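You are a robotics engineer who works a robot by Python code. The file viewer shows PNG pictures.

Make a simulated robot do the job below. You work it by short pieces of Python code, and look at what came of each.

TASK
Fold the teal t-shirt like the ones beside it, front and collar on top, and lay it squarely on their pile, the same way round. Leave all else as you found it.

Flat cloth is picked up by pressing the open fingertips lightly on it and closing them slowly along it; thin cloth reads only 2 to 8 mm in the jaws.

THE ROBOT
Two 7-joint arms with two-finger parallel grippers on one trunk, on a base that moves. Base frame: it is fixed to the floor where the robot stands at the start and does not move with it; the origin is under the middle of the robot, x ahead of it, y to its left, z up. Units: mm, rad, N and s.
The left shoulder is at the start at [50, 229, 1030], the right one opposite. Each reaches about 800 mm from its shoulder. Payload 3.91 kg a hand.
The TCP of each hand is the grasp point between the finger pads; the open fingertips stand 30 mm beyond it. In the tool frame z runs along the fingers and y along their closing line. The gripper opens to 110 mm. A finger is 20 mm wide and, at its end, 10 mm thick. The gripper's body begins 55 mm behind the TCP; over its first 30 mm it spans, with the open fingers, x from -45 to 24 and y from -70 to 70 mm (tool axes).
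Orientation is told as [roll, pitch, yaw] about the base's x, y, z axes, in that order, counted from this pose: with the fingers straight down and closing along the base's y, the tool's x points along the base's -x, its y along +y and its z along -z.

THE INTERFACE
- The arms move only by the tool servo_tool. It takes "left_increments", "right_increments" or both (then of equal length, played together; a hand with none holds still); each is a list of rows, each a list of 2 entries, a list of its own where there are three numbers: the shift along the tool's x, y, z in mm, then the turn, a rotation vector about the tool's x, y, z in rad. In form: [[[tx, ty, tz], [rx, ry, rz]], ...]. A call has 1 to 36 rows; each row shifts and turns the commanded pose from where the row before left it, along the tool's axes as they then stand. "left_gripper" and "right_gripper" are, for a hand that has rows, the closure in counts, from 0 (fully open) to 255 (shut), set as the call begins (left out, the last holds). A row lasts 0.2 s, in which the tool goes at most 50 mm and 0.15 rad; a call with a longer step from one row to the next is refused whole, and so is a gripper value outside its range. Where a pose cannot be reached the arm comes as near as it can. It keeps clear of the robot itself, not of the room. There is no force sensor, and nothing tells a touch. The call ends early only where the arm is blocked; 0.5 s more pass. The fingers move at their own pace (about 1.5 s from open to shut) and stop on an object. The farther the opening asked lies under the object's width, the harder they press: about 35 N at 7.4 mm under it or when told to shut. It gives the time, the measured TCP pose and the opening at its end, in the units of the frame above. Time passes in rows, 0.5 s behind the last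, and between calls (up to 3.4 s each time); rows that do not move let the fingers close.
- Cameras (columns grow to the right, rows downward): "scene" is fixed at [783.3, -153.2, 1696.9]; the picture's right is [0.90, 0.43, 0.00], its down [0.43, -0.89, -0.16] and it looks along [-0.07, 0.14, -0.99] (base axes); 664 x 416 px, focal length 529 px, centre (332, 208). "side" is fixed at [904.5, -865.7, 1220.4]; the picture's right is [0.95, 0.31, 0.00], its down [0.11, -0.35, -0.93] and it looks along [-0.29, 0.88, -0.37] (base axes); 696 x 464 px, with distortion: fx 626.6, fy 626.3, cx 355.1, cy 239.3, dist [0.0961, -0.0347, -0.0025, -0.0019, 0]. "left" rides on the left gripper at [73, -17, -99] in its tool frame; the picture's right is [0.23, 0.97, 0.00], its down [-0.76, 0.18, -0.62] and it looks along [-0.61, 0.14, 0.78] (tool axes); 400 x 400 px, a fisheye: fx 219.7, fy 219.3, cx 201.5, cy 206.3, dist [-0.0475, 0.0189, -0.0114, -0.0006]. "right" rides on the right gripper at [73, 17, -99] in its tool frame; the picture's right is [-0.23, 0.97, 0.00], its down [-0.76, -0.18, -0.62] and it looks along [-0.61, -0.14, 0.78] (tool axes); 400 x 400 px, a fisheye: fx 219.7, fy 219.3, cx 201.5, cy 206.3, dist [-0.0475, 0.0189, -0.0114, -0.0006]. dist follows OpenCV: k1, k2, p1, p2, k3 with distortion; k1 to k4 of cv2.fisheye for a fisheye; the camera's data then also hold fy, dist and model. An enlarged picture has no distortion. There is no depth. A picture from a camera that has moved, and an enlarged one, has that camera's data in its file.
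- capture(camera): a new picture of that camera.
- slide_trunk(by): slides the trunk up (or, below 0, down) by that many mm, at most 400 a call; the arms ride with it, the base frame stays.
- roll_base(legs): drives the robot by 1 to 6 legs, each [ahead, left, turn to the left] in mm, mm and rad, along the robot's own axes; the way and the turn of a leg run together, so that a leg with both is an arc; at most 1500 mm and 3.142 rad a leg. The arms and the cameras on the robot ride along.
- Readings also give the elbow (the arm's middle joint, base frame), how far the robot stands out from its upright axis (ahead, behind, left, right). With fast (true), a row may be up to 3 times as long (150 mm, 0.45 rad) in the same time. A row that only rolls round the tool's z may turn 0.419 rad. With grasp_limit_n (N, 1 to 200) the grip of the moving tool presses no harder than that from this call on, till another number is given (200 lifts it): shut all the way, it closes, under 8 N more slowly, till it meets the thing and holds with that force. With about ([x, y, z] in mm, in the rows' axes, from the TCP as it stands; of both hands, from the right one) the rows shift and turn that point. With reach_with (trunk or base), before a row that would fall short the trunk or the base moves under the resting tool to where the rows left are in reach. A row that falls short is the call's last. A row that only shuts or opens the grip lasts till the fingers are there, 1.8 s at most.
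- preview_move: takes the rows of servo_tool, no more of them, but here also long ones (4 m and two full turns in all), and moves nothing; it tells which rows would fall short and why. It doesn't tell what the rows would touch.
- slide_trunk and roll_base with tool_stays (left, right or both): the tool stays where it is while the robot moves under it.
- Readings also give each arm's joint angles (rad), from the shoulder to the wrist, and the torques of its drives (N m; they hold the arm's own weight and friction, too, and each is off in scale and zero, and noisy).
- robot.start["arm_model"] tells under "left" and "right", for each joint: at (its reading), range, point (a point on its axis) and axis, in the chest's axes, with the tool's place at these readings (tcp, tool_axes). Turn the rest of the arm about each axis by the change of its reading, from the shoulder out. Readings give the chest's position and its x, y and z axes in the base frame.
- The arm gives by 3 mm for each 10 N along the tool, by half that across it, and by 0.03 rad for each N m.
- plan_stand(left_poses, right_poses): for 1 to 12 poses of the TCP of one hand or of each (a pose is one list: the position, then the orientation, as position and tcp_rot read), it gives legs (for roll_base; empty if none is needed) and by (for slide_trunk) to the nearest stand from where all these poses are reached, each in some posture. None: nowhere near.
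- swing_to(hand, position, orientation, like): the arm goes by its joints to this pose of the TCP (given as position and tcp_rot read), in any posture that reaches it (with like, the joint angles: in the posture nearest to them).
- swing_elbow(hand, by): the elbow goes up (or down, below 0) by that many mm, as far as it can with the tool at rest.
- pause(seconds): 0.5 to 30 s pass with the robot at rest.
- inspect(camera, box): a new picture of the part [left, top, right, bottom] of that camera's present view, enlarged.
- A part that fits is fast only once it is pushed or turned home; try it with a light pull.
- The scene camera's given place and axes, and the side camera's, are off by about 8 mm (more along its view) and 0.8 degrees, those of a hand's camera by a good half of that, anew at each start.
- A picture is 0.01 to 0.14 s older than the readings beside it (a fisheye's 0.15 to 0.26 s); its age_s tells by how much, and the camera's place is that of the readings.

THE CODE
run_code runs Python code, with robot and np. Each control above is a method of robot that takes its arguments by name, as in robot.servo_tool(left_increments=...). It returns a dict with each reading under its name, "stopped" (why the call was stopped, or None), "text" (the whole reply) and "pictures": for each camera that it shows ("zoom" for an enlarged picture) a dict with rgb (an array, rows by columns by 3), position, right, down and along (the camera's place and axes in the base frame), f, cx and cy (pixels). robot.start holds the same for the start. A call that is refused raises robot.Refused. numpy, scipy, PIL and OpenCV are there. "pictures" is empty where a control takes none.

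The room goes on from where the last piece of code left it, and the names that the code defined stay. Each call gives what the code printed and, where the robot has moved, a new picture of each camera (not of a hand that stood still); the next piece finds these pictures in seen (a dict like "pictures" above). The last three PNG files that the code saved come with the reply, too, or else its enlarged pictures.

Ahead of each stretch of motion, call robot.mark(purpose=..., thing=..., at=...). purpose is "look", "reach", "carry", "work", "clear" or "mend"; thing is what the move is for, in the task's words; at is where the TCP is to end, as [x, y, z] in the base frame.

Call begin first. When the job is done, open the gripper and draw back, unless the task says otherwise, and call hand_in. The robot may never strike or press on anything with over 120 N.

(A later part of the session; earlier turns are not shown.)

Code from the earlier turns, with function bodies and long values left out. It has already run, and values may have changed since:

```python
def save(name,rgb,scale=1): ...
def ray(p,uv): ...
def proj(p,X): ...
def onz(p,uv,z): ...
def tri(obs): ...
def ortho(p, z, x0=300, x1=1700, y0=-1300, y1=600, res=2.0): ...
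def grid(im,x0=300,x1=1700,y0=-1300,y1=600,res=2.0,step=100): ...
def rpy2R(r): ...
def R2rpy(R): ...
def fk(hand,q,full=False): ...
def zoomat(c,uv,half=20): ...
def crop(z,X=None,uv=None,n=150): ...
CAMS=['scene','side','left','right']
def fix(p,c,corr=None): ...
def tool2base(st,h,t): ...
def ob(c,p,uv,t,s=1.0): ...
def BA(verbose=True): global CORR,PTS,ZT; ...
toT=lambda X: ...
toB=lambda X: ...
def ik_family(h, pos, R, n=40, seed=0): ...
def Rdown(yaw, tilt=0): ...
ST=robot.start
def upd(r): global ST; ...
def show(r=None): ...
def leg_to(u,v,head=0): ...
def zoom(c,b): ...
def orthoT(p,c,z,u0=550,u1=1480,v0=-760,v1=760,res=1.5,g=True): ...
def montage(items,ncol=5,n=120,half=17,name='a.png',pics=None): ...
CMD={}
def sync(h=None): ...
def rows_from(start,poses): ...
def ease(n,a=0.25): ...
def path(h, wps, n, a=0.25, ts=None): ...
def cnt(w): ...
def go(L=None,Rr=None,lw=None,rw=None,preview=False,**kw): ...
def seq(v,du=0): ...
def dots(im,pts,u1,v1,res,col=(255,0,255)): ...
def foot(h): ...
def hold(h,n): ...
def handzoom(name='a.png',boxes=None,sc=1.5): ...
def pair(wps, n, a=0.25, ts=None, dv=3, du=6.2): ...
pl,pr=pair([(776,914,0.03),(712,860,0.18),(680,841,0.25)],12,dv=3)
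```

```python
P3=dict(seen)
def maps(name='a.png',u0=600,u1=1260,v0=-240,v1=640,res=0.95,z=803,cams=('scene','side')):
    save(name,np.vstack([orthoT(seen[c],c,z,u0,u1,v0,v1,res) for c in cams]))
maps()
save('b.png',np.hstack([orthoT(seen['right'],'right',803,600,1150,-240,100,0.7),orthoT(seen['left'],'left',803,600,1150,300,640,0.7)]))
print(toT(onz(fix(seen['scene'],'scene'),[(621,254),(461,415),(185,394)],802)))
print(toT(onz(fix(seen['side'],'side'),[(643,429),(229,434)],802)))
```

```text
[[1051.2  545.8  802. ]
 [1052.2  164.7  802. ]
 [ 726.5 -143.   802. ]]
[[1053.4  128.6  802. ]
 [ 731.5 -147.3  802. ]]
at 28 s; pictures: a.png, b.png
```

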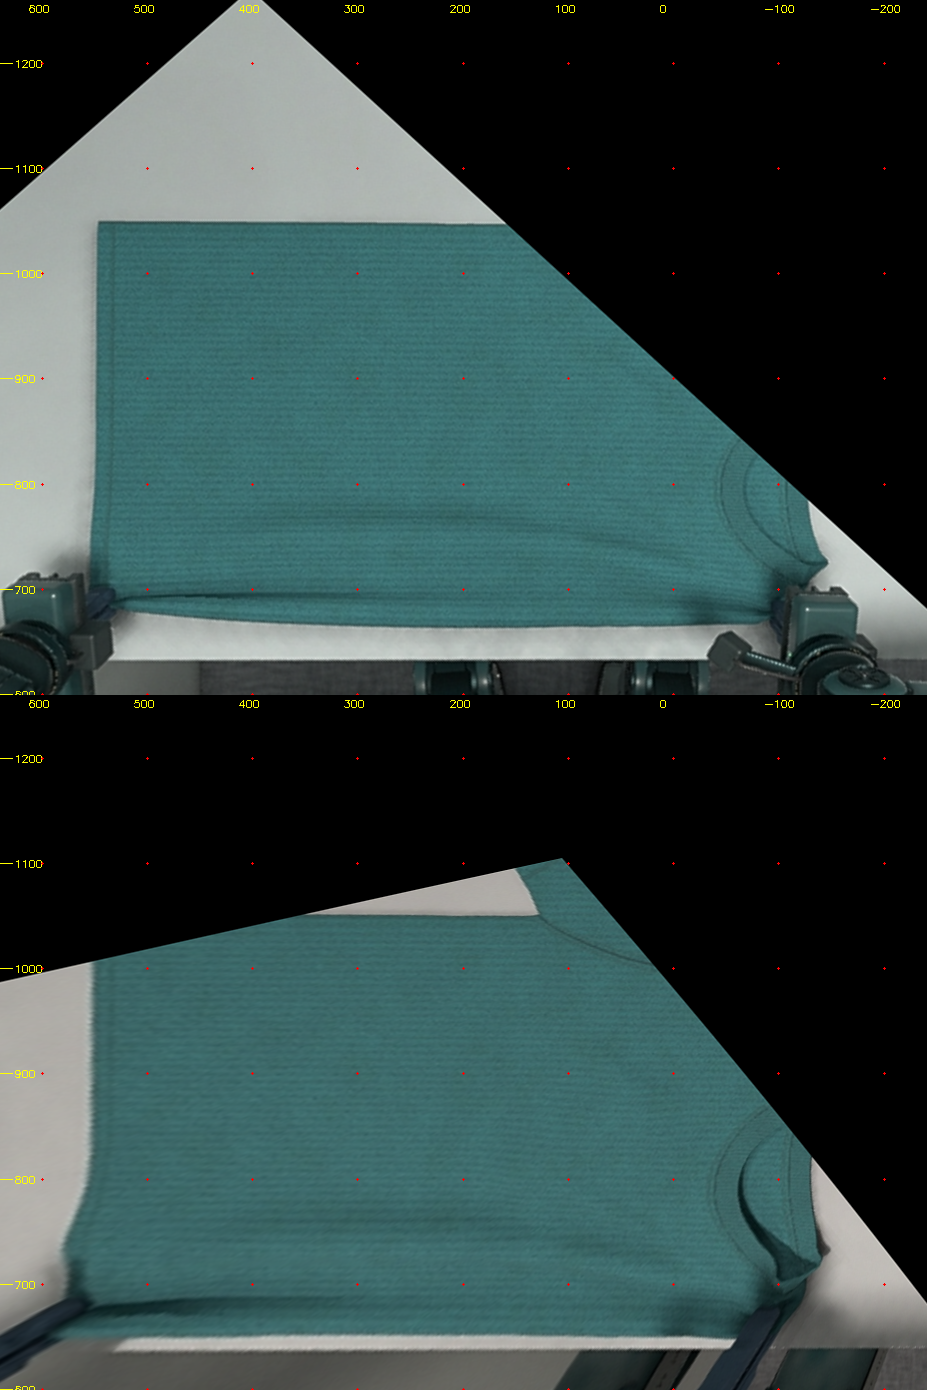

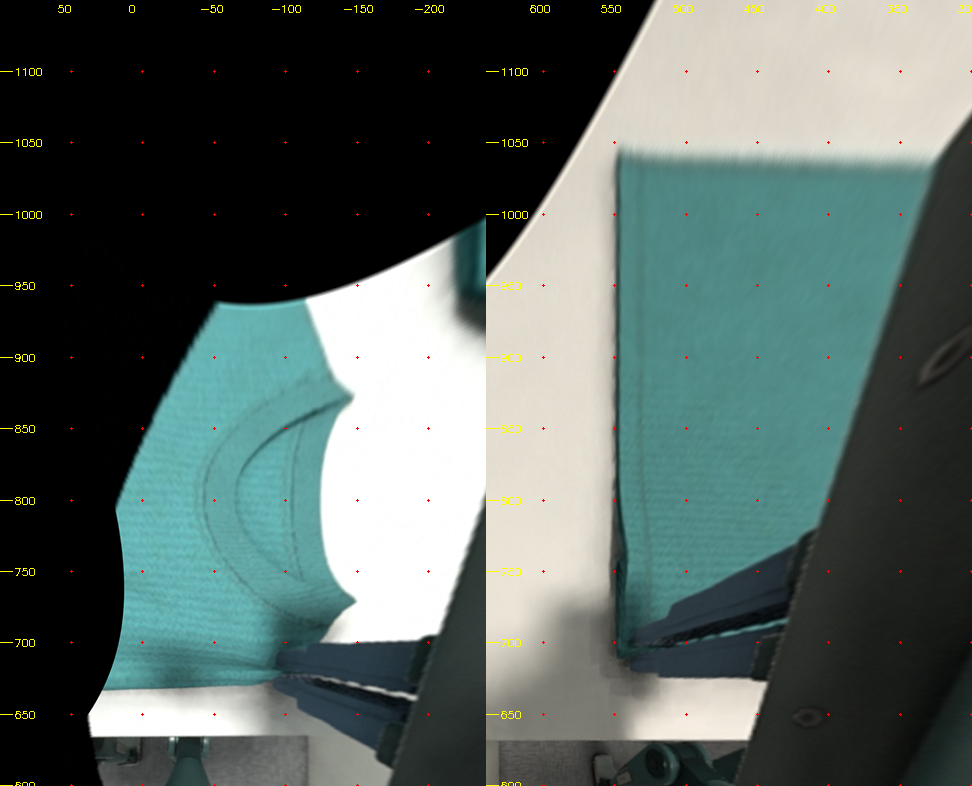

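```python
YF=np.radians(-90.3)
GL=np.array([944.,529.]); GR=np.array([941.,-95.])
def rel(h,G,n=14):
    p,R=CMD[h]
    return [(p+[0,0,2],R)]+path(h,[(p+[-2,0,25],R),((p[0]+60,(p[1]+G[1])/2,895),Rdown(YF,0.15)),((G[0]-40,G[1],885),Rdown(YF,0.02)),((*G,850),Rdown(YF))],n)
pl=rel('left',GL); pr=rel('right',GR)
robot.mark(purpose='clear',thing='teal t-shirt, let go of the near fold',at=toB(CMD['left'][0]).tolist())
go(hold('left',1),hold('right',1),lw=30,rw=30)
robot.mark(purpose='reach',thing='teal t-shirt, far fold line at hem and shoulder',at=toB([*GL,828]).tolist())
go(pl[1:],pr[1:],lw=56,rw=56); show()
maps('a.png',u1=1150)
save('b.png',np.hstack([dots(orthoT(seen['left'],'left',802,640,1120,440,620,0.5),foot('left'),1120,620,0.5),dots(orthoT(seen['right'],'right',802,640,1120,-200,-20,0.5),foot('right'),1120,-20,0.5)]))
```

```text
left meas-cmd [-1.3  1.8  0.6] rot [-0.0, 0.004, -0.003] w 30.4 tq [2.28, 1.93, 2.57, 1.57, -0.1, 0.25, -0.02]
right meas-cmd [0.4 0.9 0.8] rot [0.002, 0.003, 0.0] w 30.8 tq [6.89, 1.82, 3.82, 3.75, -0.23, -0.06, 0.0]
left meas-cmd [-258.6    5.3   -3.5] rot [0.001, -0.246, -0.013] w 56.1 tq [2.03, 1.4, 2.42, 1.39, -0.15, 0.3, -0.01]
right meas-cmd [-266.7   -4.1   -8.2] rot [0.003, -0.247, -0.012] w 55.3 tq [6.6, 1.96, 3.84, 3.86, -0.21, -0.06, 0.04]
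t 29.6 base [418.4  92.2] head -0.006 chest [ 413.7   94.9 1177.9] out [315.0, 295.0, 594.0, 549.0]
  left [685.4 534.3 846.5] rpy [0.246, 0.004, -1.588] w 56.1 elbow [ 397.2  625.7 1187.8] q [1.33, 1.85, -1.95, 2.21, 1.09, -0.83, -1.06]
  right [674.3 -99.1 841.8] rpy [0.247, 0.006, -1.587] w 55.3 elbow [ 616.1 -388.5 1098.6] q [1.12, 1.03, -1.89, 2.51, -2.54, 1.38, 0.09]
at 30 s; pictures: scene, right, left, side, a.png, b.png
```

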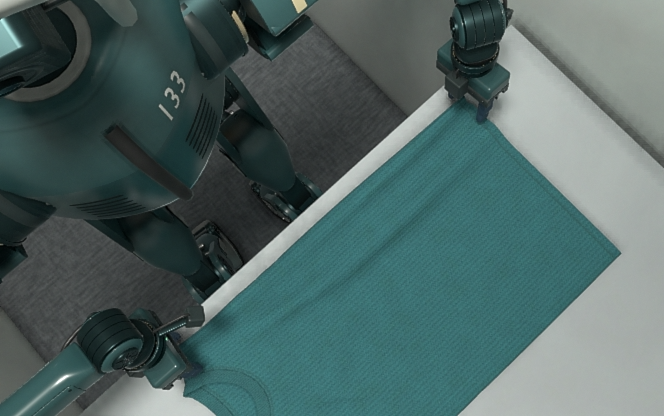

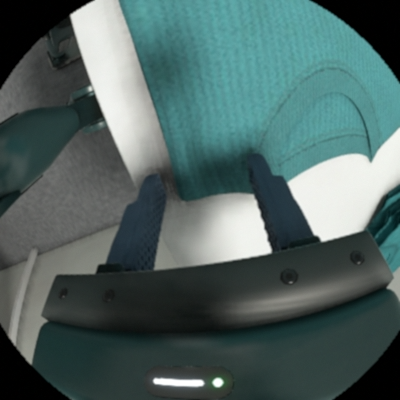

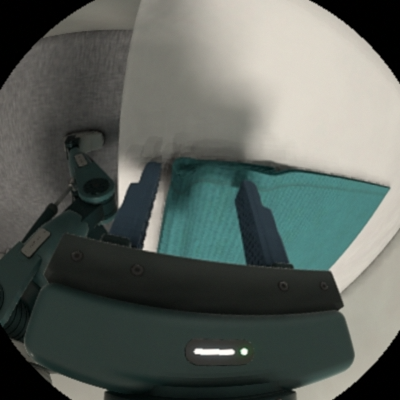

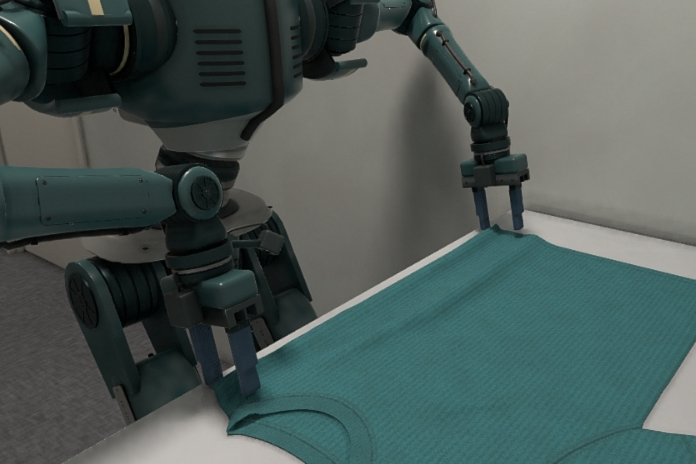

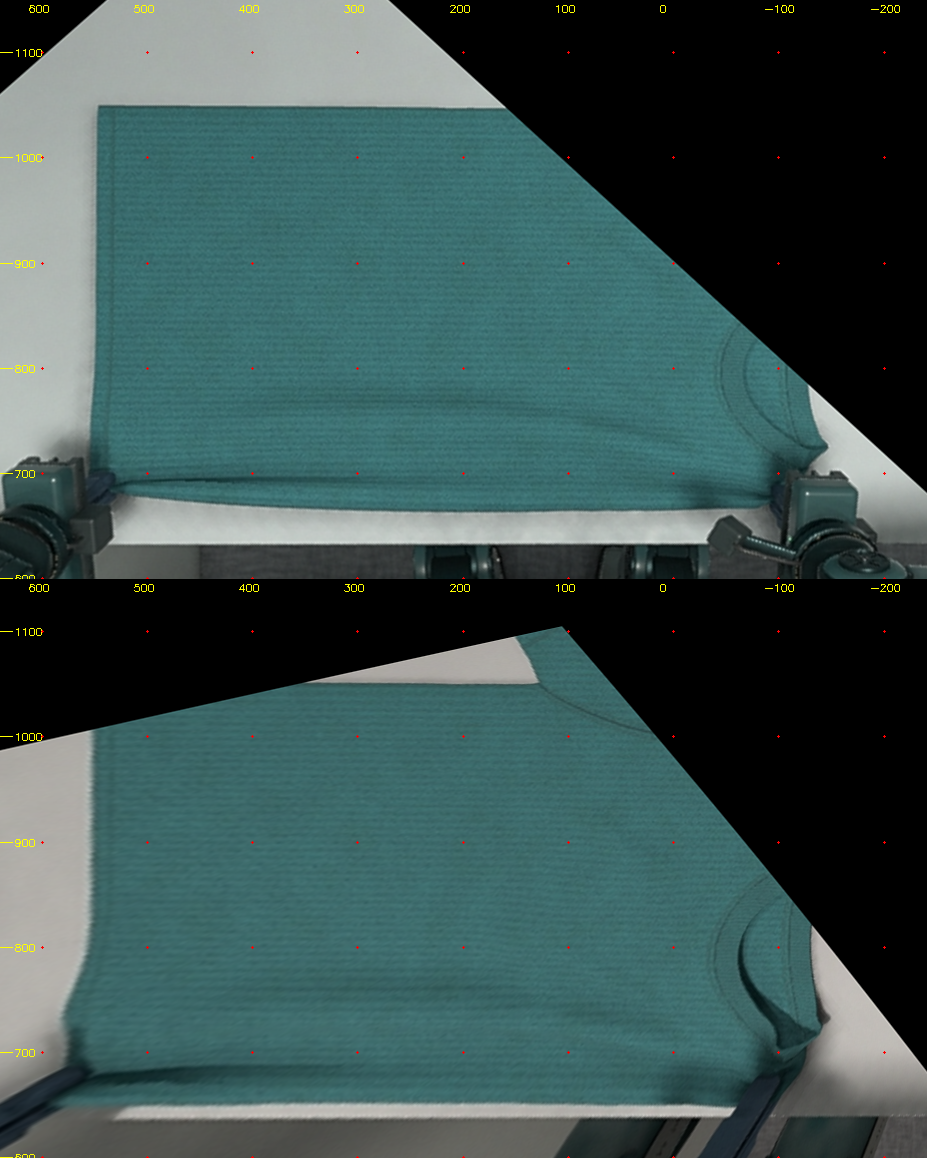

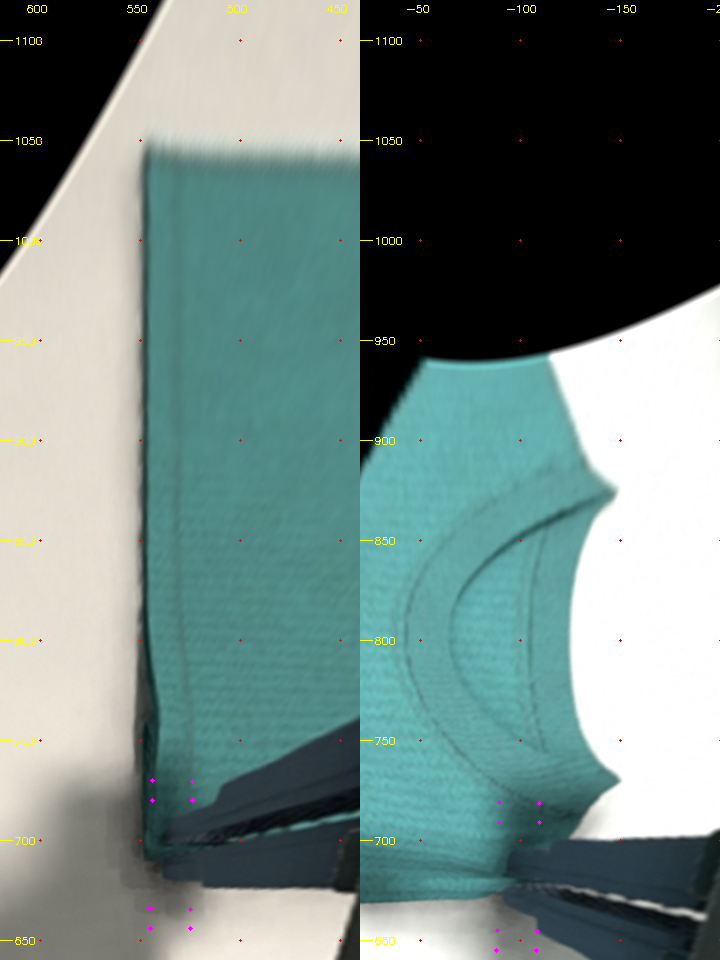

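```python
print(ST['text'][:1500]); print(list(ST['pictures']))
sync()
def rel(h,G,n=14):
    p,R=CMD[h]
    return path(h,[(p+[3,0,22],Rdown(YF,0.12)),((p[0]+60,(p[1]+G[1])/2,893),Rdown(YF,0.03)),((G[0]-40,G[1],885),Rdown(YF,0.0)),((*G,850),Rdown(YF))],n)
pl=rel('left',GL); pr=rel('right',GR)
go(pl,pr,preview=True)
```

```text
time_s: 29.6
left_position: [833.3, 246.5, 846.5]
left_tcp_rot: [0.246, 0.004, -1.963]
left_grip_width: 56.1
left_joint angles: [1.328, 1.848, -1.951, 2.206, 1.089, -0.826, -1.065]
left_joint torques: [2.03, 1.4, 2.42, 1.39, -0.15, 0.3, -0.01]
left_elbow: [598.6, 437.0, 1187.8]
right_position: [591.3, -338.9, 841.8]
right_tcp_rot: [0.247, 0.006, -1.962]
right_grip_width: 55.3
right_joint angles: [1.124, 1.033, -1.892, 2.512, -2.543, 1.384, 0.087]
right_joint torques: [6.6, 1.96, 3.84, 3.86, -0.21, -0.06, 0.04]
right_elbow: [431.3, -587.0, 1098.6]
right hand out of reach, approached as far as the arm can: row 1 (row 1: joint 4 at its end (1 is at the shoulder); short by 6.0 mm and 0.0 rad)
left joints allow a turn about the tool's z of: [1.92, -4.538]
right joints allow a turn about the tool's z of: [3.665, -3.491]
trunk travel left (down, up): [-399.0, 104.0]
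robot x, y, heading: [423.1, -67.2, -0.381]
stands out: [315.0, 295.0, 594.0, 549.0]
chest position: [419.8, -63.0, 1177.9]
chest axes: [[0.93, -0.3676, 0.0], [0.3676, 0.93, 0.0], [0.0, 0.0, 1.0]]
[]
left_increments 14 max step 31.1 0.069
right_increments 14 max step 32.4 0.071
every row is in reach
at 30 s; pictures: scene, side
```

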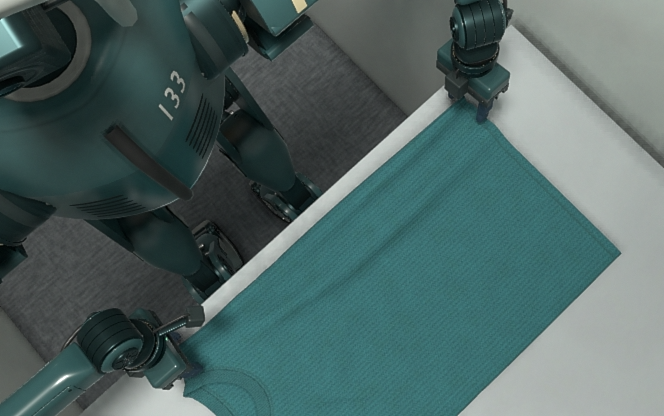

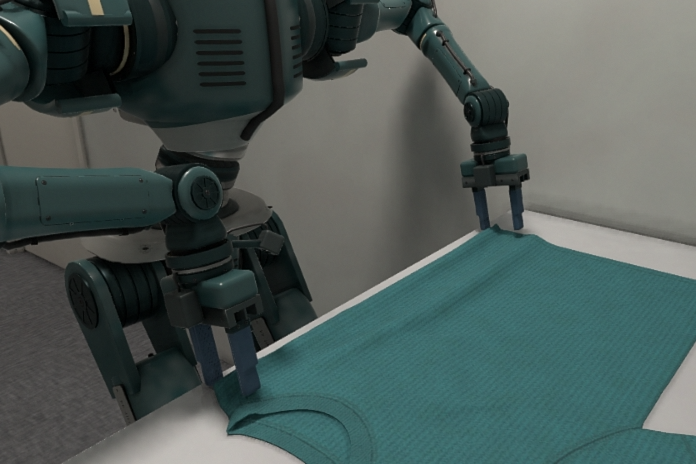

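```python
def ok(L,Rr):
    a={}
    if L is not None: a['left_increments']=rows_from(CMD['left'],L)
    if Rr is not None: a['right_increments']=rows_from(CMD['right'],Rr)
    t=robot.preview_move(**a)['text']
    if 'every row is in reach' not in t: raise RuntimeError(t)
def snap():
    global NOW
    NOW={c:robot.capture(camera=c)['pictures'][c] for c in CAMS}; return NOW
def maps(name='a.png',u0=600,u1=1260,v0=-240,v1=640,res=0.95,z=803,cams=('scene','side')):
    save(name,np.vstack([orthoT(NOW[c],c,z,u0,u1,v0,v1,res) for c in cams]))
robot.mark(purpose='reach',thing='teal t-shirt, far fold line at hem and shoulder',at=toB([*GL,828]).tolist())
go(pl,pr); show(); snap()
maps('a.png',u1=1150)
save('b.png',np.hstack([dots(orthoT(NOW['left'],'left',803,640,1120,440,620,0.5),foot('left'),1120,620,0.5),dots(orthoT(NOW['right'],'right',803,640,1120,-200,-20,0.5),foot('right'),1120,-20,0.5)]))
```

```text
left meas-cmd [-0.9  1.   1.7] rot [-0.0, -0.007, -0.0] w 56.1 tq [11.35, 2.07, 2.88, -0.05, -0.11, 0.17, 0.02]
right meas-cmd [ 0.1 -0.5 -0.9] rot [0.002, -0.003, -0.001] w 55.3 tq [14.66, 0.89, 6.27, 0.93, -0.06, -0.21, 0.03]
t 32.9 base [418.4  92.2] head -0.006 chest [ 414.5   95.4 1178.6] out [583.0, 295.0, 537.0, 449.0]
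  left [943.1 530.  851.7] rpy [0.007, 0.0, -1.576] w 56.1 elbow [ 659.9  558.4 1135.8] q [1.35, 0.95, -1.68, 1.13, 1.58, -1.25, -1.39]
  right [941.1 -95.5 849.1] rpy [0.003, 0.002, -1.577] w 55.3 elbow [ 726.3 -291.  1110.3] q [1.33, 0.59, -1.64, 1.36, -1.73, 1.33, -0.76]
at 33 s; pictures: scene, right, left, side, a.png, b.png
```

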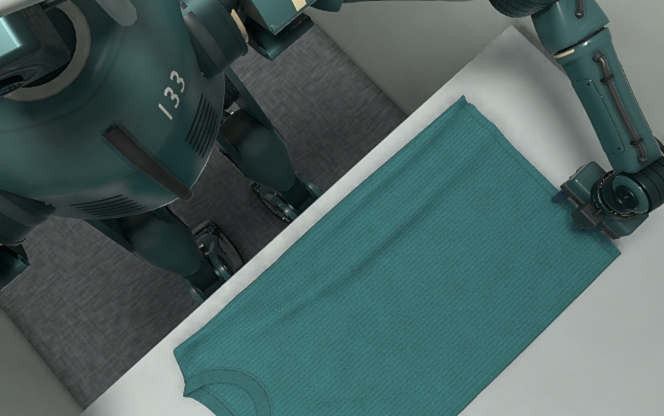

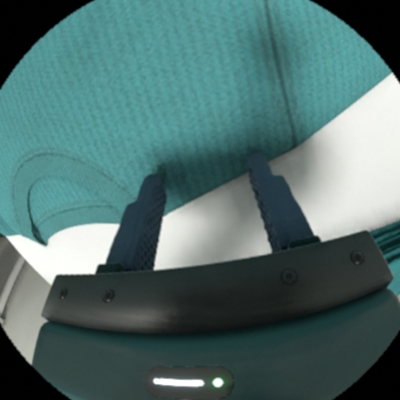

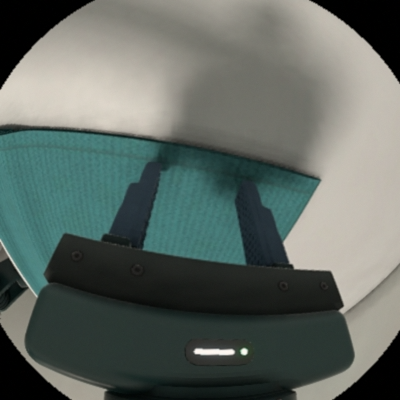

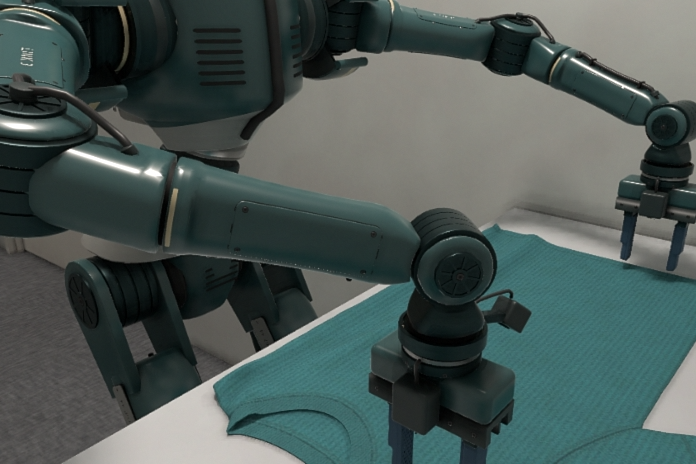

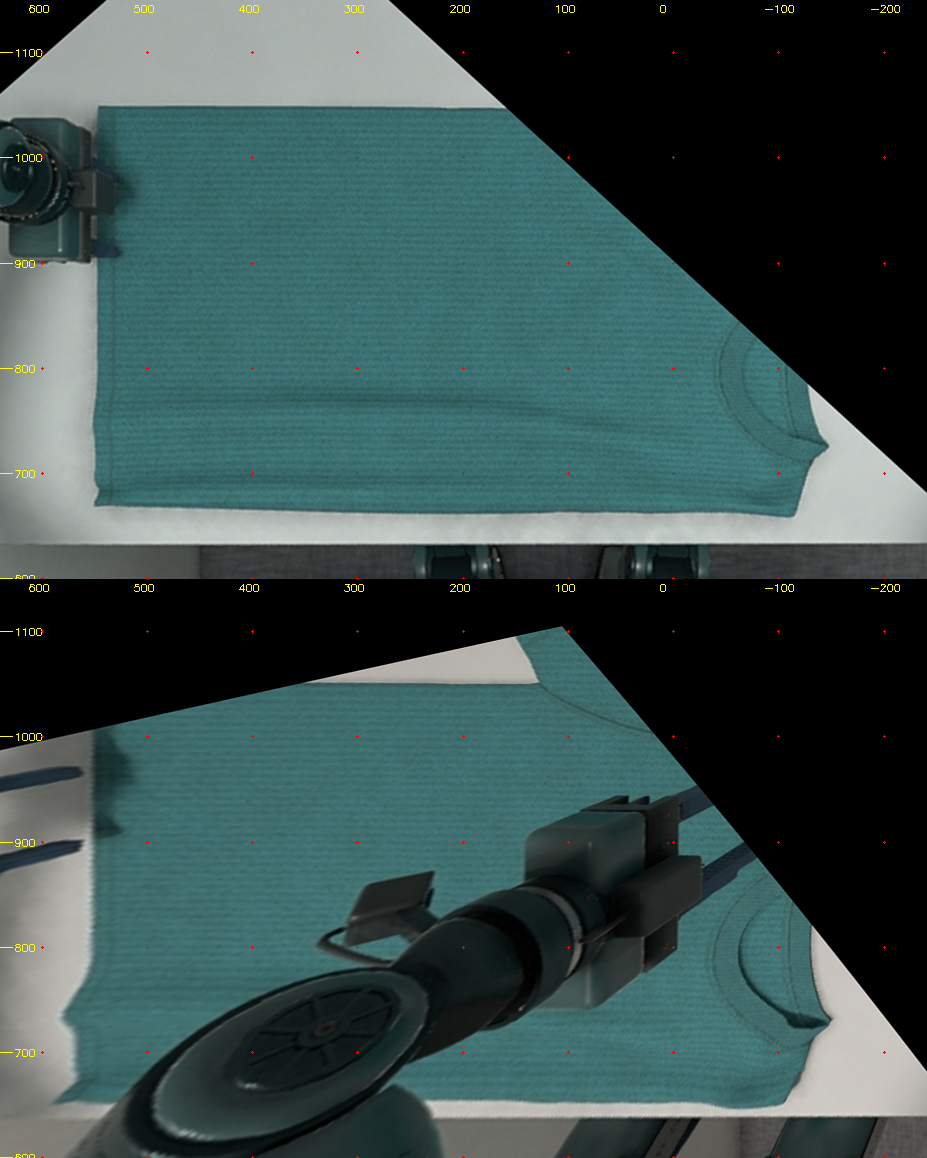

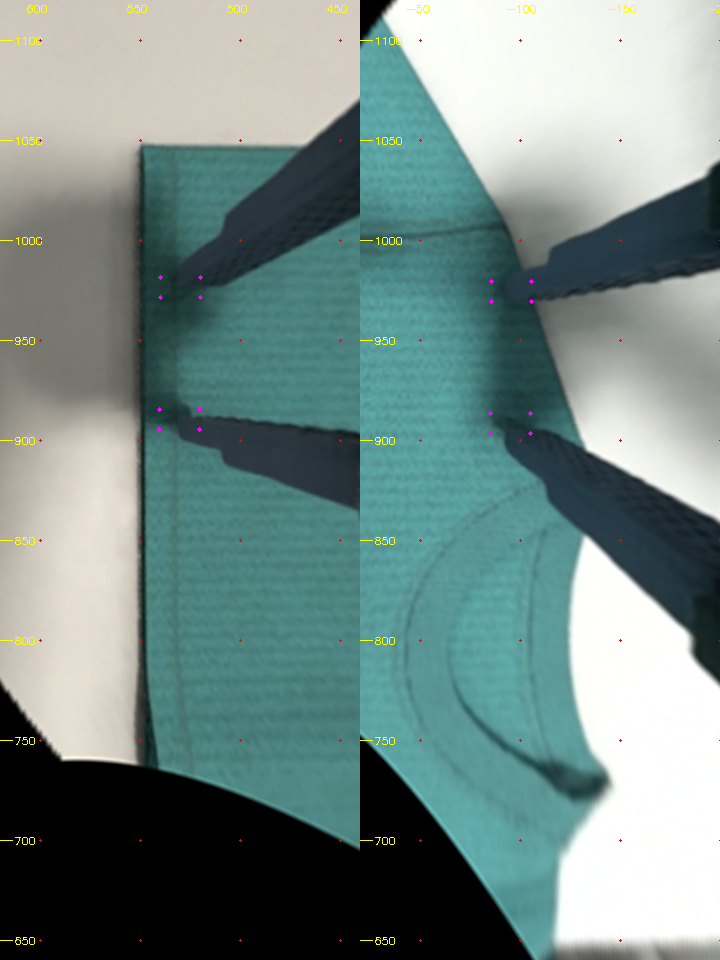

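```python
YF=np.radians(-90.6)
GL=np.array([948.,530.]); GR=np.array([940.,-94.])
pl=path('left',[((*GL,835),Rdown(YF)),((*GL,826.5),Rdown(YF))],5,a=0.4)
pr=path('right',[((*GR,835),Rdown(YF)),((*GR,828),Rdown(YF))],5,a=0.4)
go(pl,pr)
robot.mark(purpose='work',thing='teal t-shirt, pinch the far fold line',at=toB([*GL,829]).tolist())
go(hold('left',2),hold('right',2),lw=0,rw=0,grasp_limit_n=7); show()
handzoom('a.png',[('left',[175,140,235,200]),('right',[170,145,240,215])],1.6)
```

```text
left meas-cmd [-0.8  1.2  7. ] rot [0.002, -0.008, 0.001] w 56.2 tq [8.21, 0.02, 1.33, -0.17, 0.12, 0.6, -0.06]
right meas-cmd [-0.1 -0.2  4.4] rot [0.005, -0.001, 0.001] w 55.3 tq [10.29, 0.42, 3.85, 0.46, -0.07, -0.38, 0.03]
left meas-cmd [-1.   0.6  6.9] rot [0.002, -0.005, 0.001] w 7.3 tq [8.74, 0.4, 1.11, -0.1, 0.02, 0.45, -0.04]
right meas-cmd [0.9 1.3 4.9] rot [0.001, -0.009, -0.004] w 5.3 tq [10.69, 0.95, 3.48, 0.53, 0.06, 0.12, -0.03]
t 38.7 base [418.4  92.2] head -0.006 chest [ 414.3   95.3 1179.2] out [588.0, 295.0, 537.0, 445.0]
  left [947.  530.6 833.4] rpy [0.005, 0.002, -1.58] w 7.3 elbow [ 666.8  551.  1122.1] q [1.31, 0.9, -1.67, 1.05, 1.58, -1.22, -1.42]
  right [940.9 -92.7 832.9] rpy [0.009, 0.001, -1.585] w 5.3 elbow [ 726.2 -285.3 1101.8] q [1.3, 0.57, -1.65, 1.34, -1.75, 1.3, -0.76]
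at 39 s; pictures: scene, right, left, side, a.png
```

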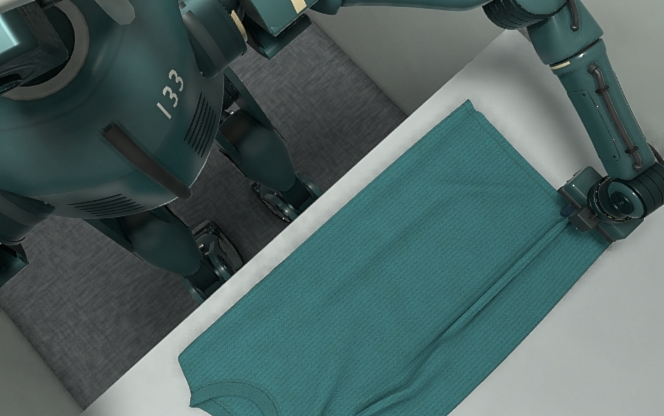

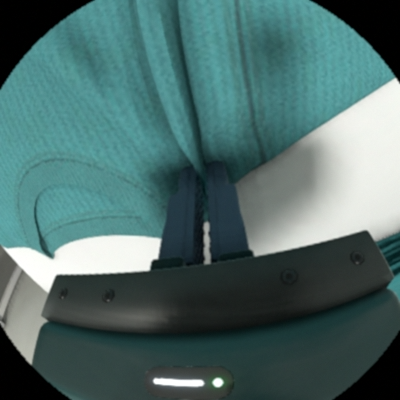

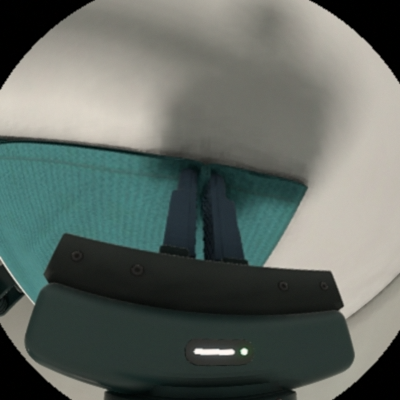

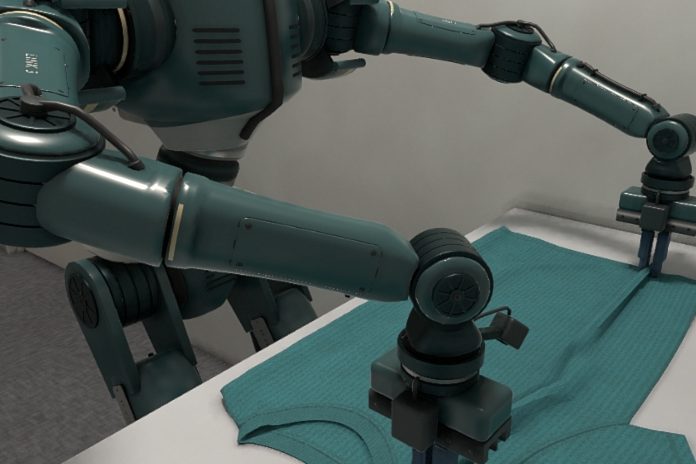

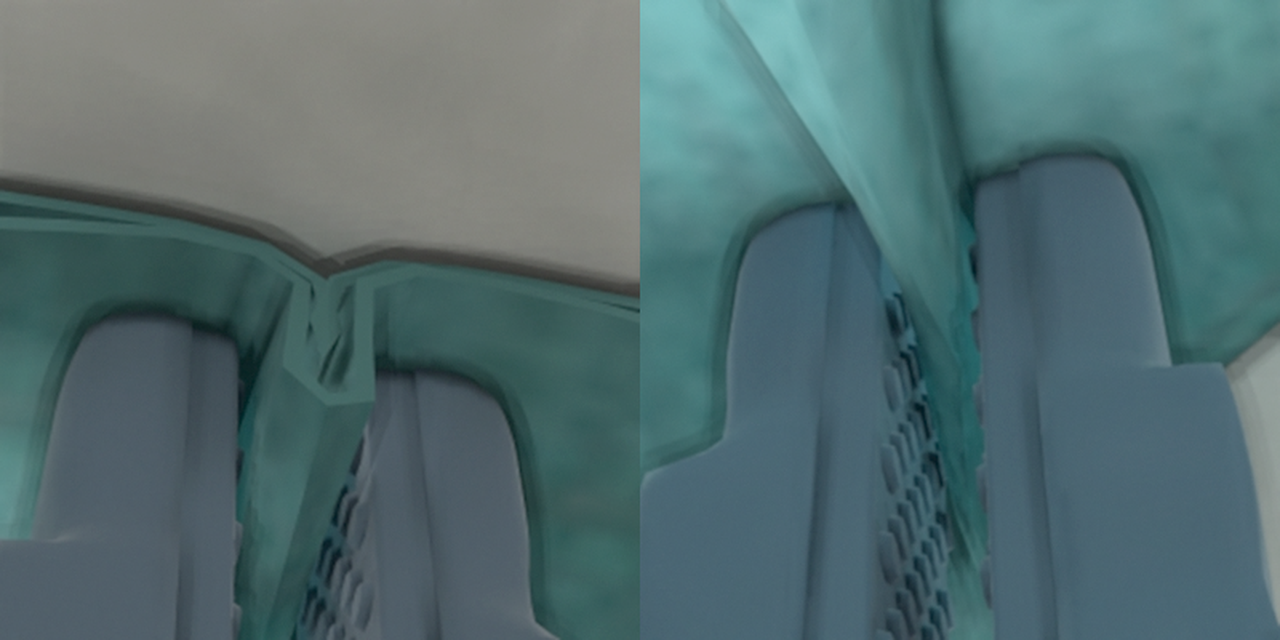

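```python
pl,pr=pair([(935,858,0),(820,975,-0.1),(694,1070,-0.2)],20,dv=5,du=4)
pl=hold('left',1)+pl; pr=hold('right',1)+pr
ok(pl,pr)
robot.mark(purpose='work',thing='teal t-shirt, fold the far side under',at=toB([698,535,1070]).tolist())
go(pl,pr,lw=0,rw=0,grasp_limit_n=25); show()
handzoom('a.png',[('left',[130,80,330,280]),('right',[90,0,290,200])],1.8)
```

```text
left meas-cmd [-3.1  0.1  0.4] rot [0.002, -0.01, -0.002] w 3.6 tq [4.38, -2.59, 3.49, -0.71, -0.11, -0.42, -0.02]
right meas-cmd [ 0.4  0.7 -0.2] rot [0.002, -0.003, -0.0] w 4.3 tq [8.85, -1.03, 4.89, -1.08, 0.26, 0.22, 0.03]
t 43.2 base [418.4  92.2] head -0.006 chest [ 414.    94.7 1177.7] out [367.0, 295.0, 598.0, 540.0]
  left [ 694.9  535.1 1070.4] rpy [-0.19, 0.0, -1.583] w 3.6 elbow [ 458.1  633.5 1180.2] q [1.71, 1.66, -1.43, 2.06, 1.78, -2.0, -1.14]
  right [ 690.4  -98.3 1069.8] rpy [-0.197, 0.0, -1.581] w 4.3 elbow [ 646.4 -385.5 1210. ] q [1.72, 1.0, -1.42, 2.33, -1.12, 1.75, -0.17]
at 44 s; pictures: scene, right, left, side, a.png
```

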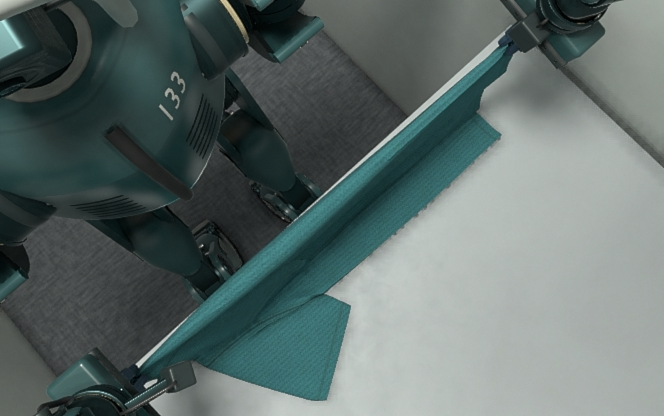

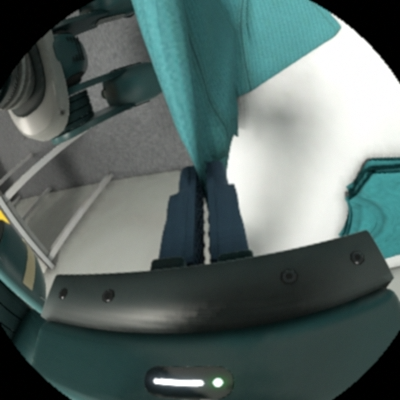

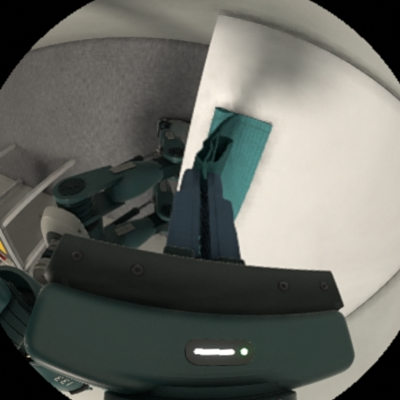

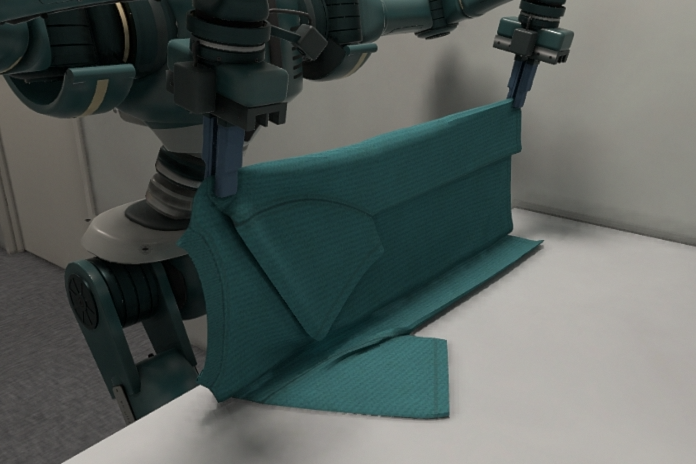

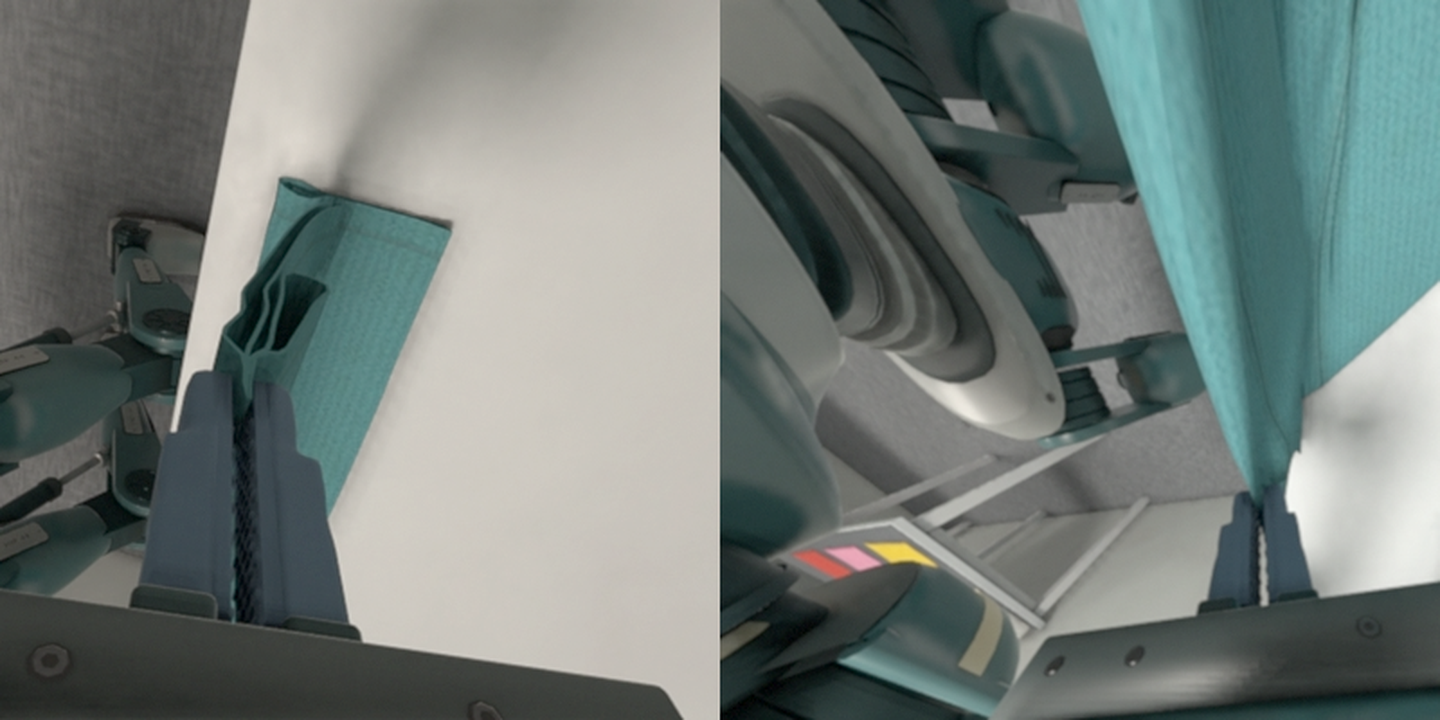

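```python
pl,pr=pair([(712,1045,-0.2),(822,930,-0.2)],12,dv=5,du=4)
ok(pl,pr)
robot.mark(purpose='work',thing='teal t-shirt, fold the far side under',at=toB([934,533,841]).tolist())
go(pl,pr); show()
handzoom('a.png',[('left',[100,80,300,280]),('right',[90,0,290,200])],1.8)
```

```text
left meas-cmd [-2.   0.   0.1] rot [-0.0, -0.009, -0.002] w 3.6 tq [8.3, 0.17, 3.83, -0.08, -0.22, -0.32, 0.0]
right meas-cmd [1.  0.3 0.4] rot [0.002, -0.003, -0.0] w 4.3 tq [12.08, 1.49, 6.61, 0.79, 0.08, 0.23, 0.07]
t 47.3 base [418.4  92.2] head -0.006 chest [ 414.2   95.4 1179.3] out [494.0, 295.0, 577.0, 503.0]
  left [824.  535.  930.1] rpy [-0.191, -0.002, -1.583] w 3.6 elbow [ 575.7  614.5 1172.4] q [1.52, 1.27, -1.7, 1.6, 1.61, -1.57, -1.25]
  right [819.  -98.7 930.4] rpy [-0.197, 0.0, -1.581] w 4.3 elbow [ 686.  -344.4 1152.8] q [1.44, 0.82, -1.61, 1.86, -1.52, 1.57, -0.52]
at 47 s; pictures: scene, right, left, side, a.png
```

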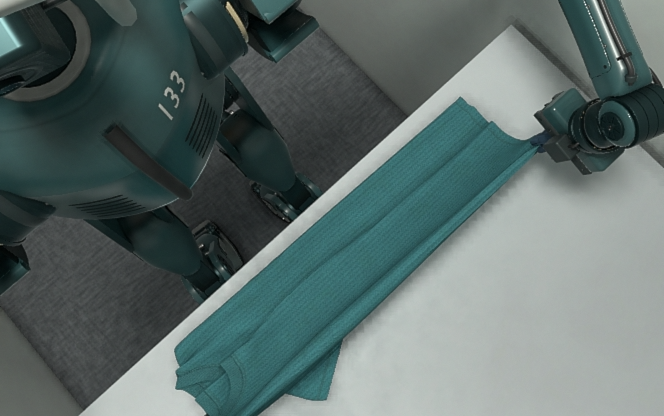

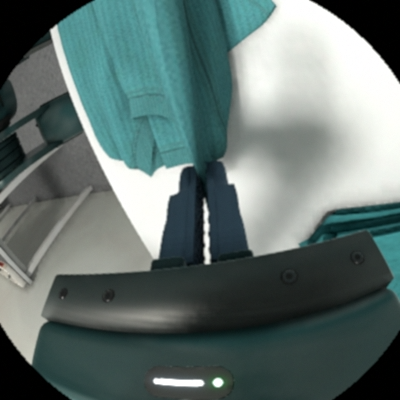

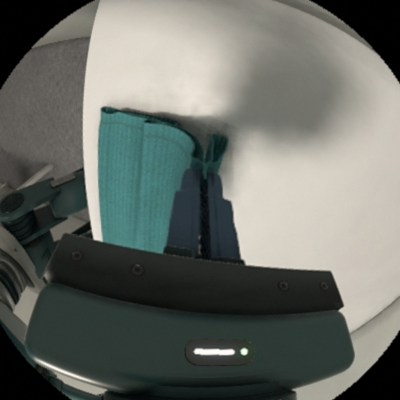

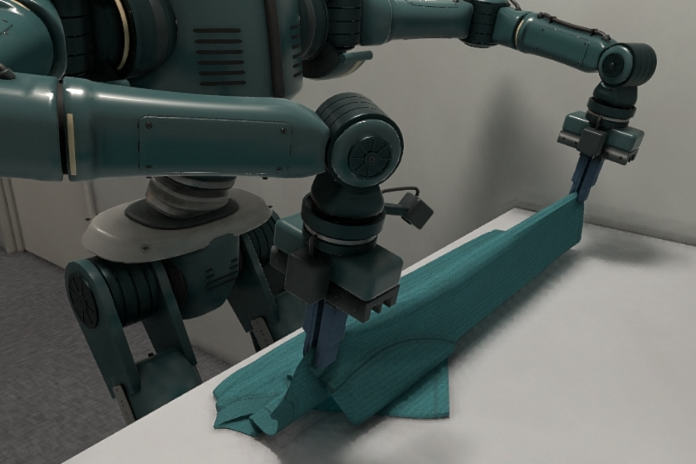

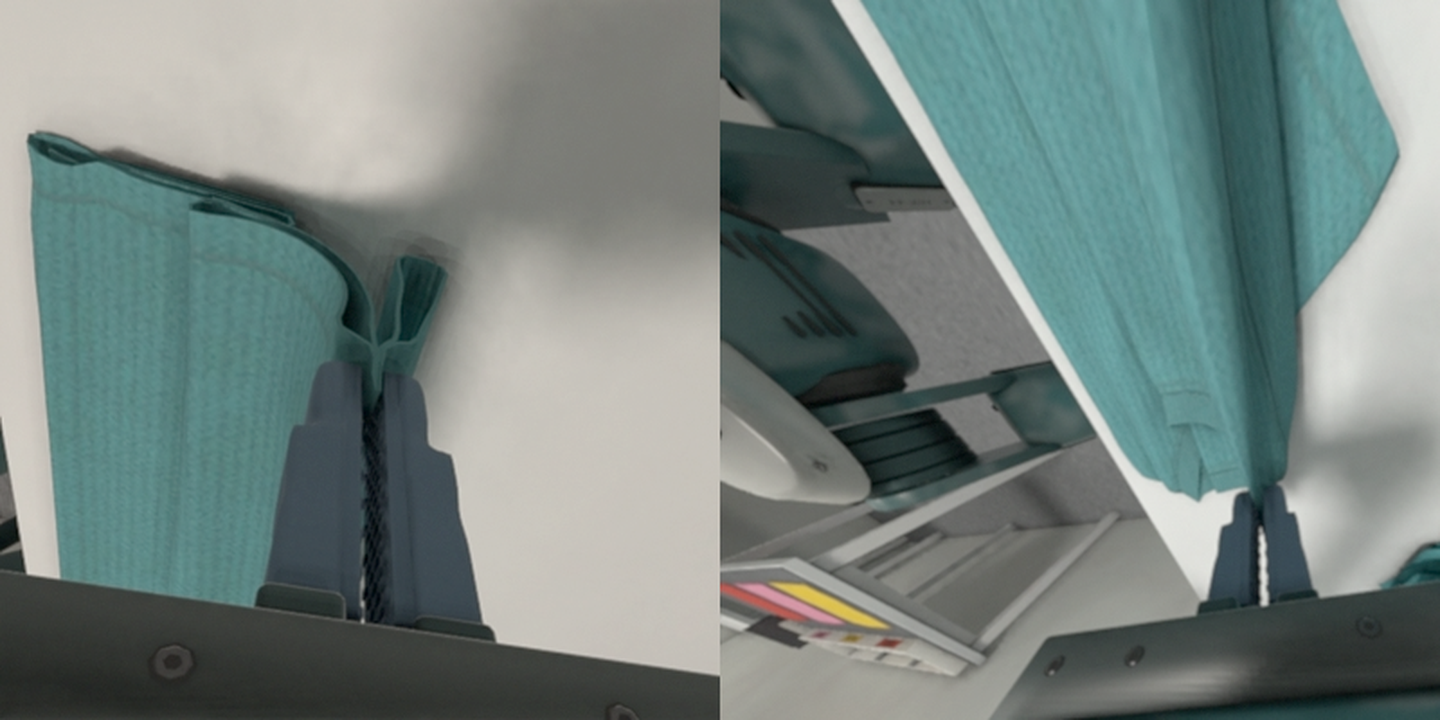

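```python
pl,pr=pair([(836,908,-0.2),(897,860,-0.23),(931,841,-0.25)],12,dv=3,du=4.5)
ok(pl,pr)
go(pl,pr); show(); snap()
handzoom('a.png',[('left',[60,80,300,280]),('right',[20,60,290,260])],1.8)
maps('b.png',u1=1050)
```

```text
left meas-cmd [-0.8 -0.   1.7] rot [0.003, -0.008, 0.0] w 3.6 tq [12.89, 2.54, 1.6, -0.7, -0.31, -0.16, 0.01]
right meas-cmd [ 1.5  0.8 -0.4] rot [-0.001, 0.0, -0.003] w 4.3 tq [15.47, 1.31, 5.06, 0.7, -0.04, 0.15, 0.05]
t 50.2 base [418.4  92.2] head -0.006 chest [ 414.9   94.  1179. ] out [615.0, 295.0, 540.0, 421.0]
  left [934.7 533.  842.7] rpy [-0.242, 0.0, -1.58] w 3.6 elbow [ 696.1  523.8 1126.1] q [1.34, 0.77, -1.72, 0.82, 1.67, -1.48, -1.54]
  right [928.  -96.2 840.6] rpy [-0.25, -0.004, -1.583] w 4.3 elbow [ 737.2 -261.2 1107.1] q [1.31, 0.49, -1.64, 1.14, -1.55, 1.5, -0.9]
at 50 s; pictures: scene, right, left, side, a.png, b.png
```

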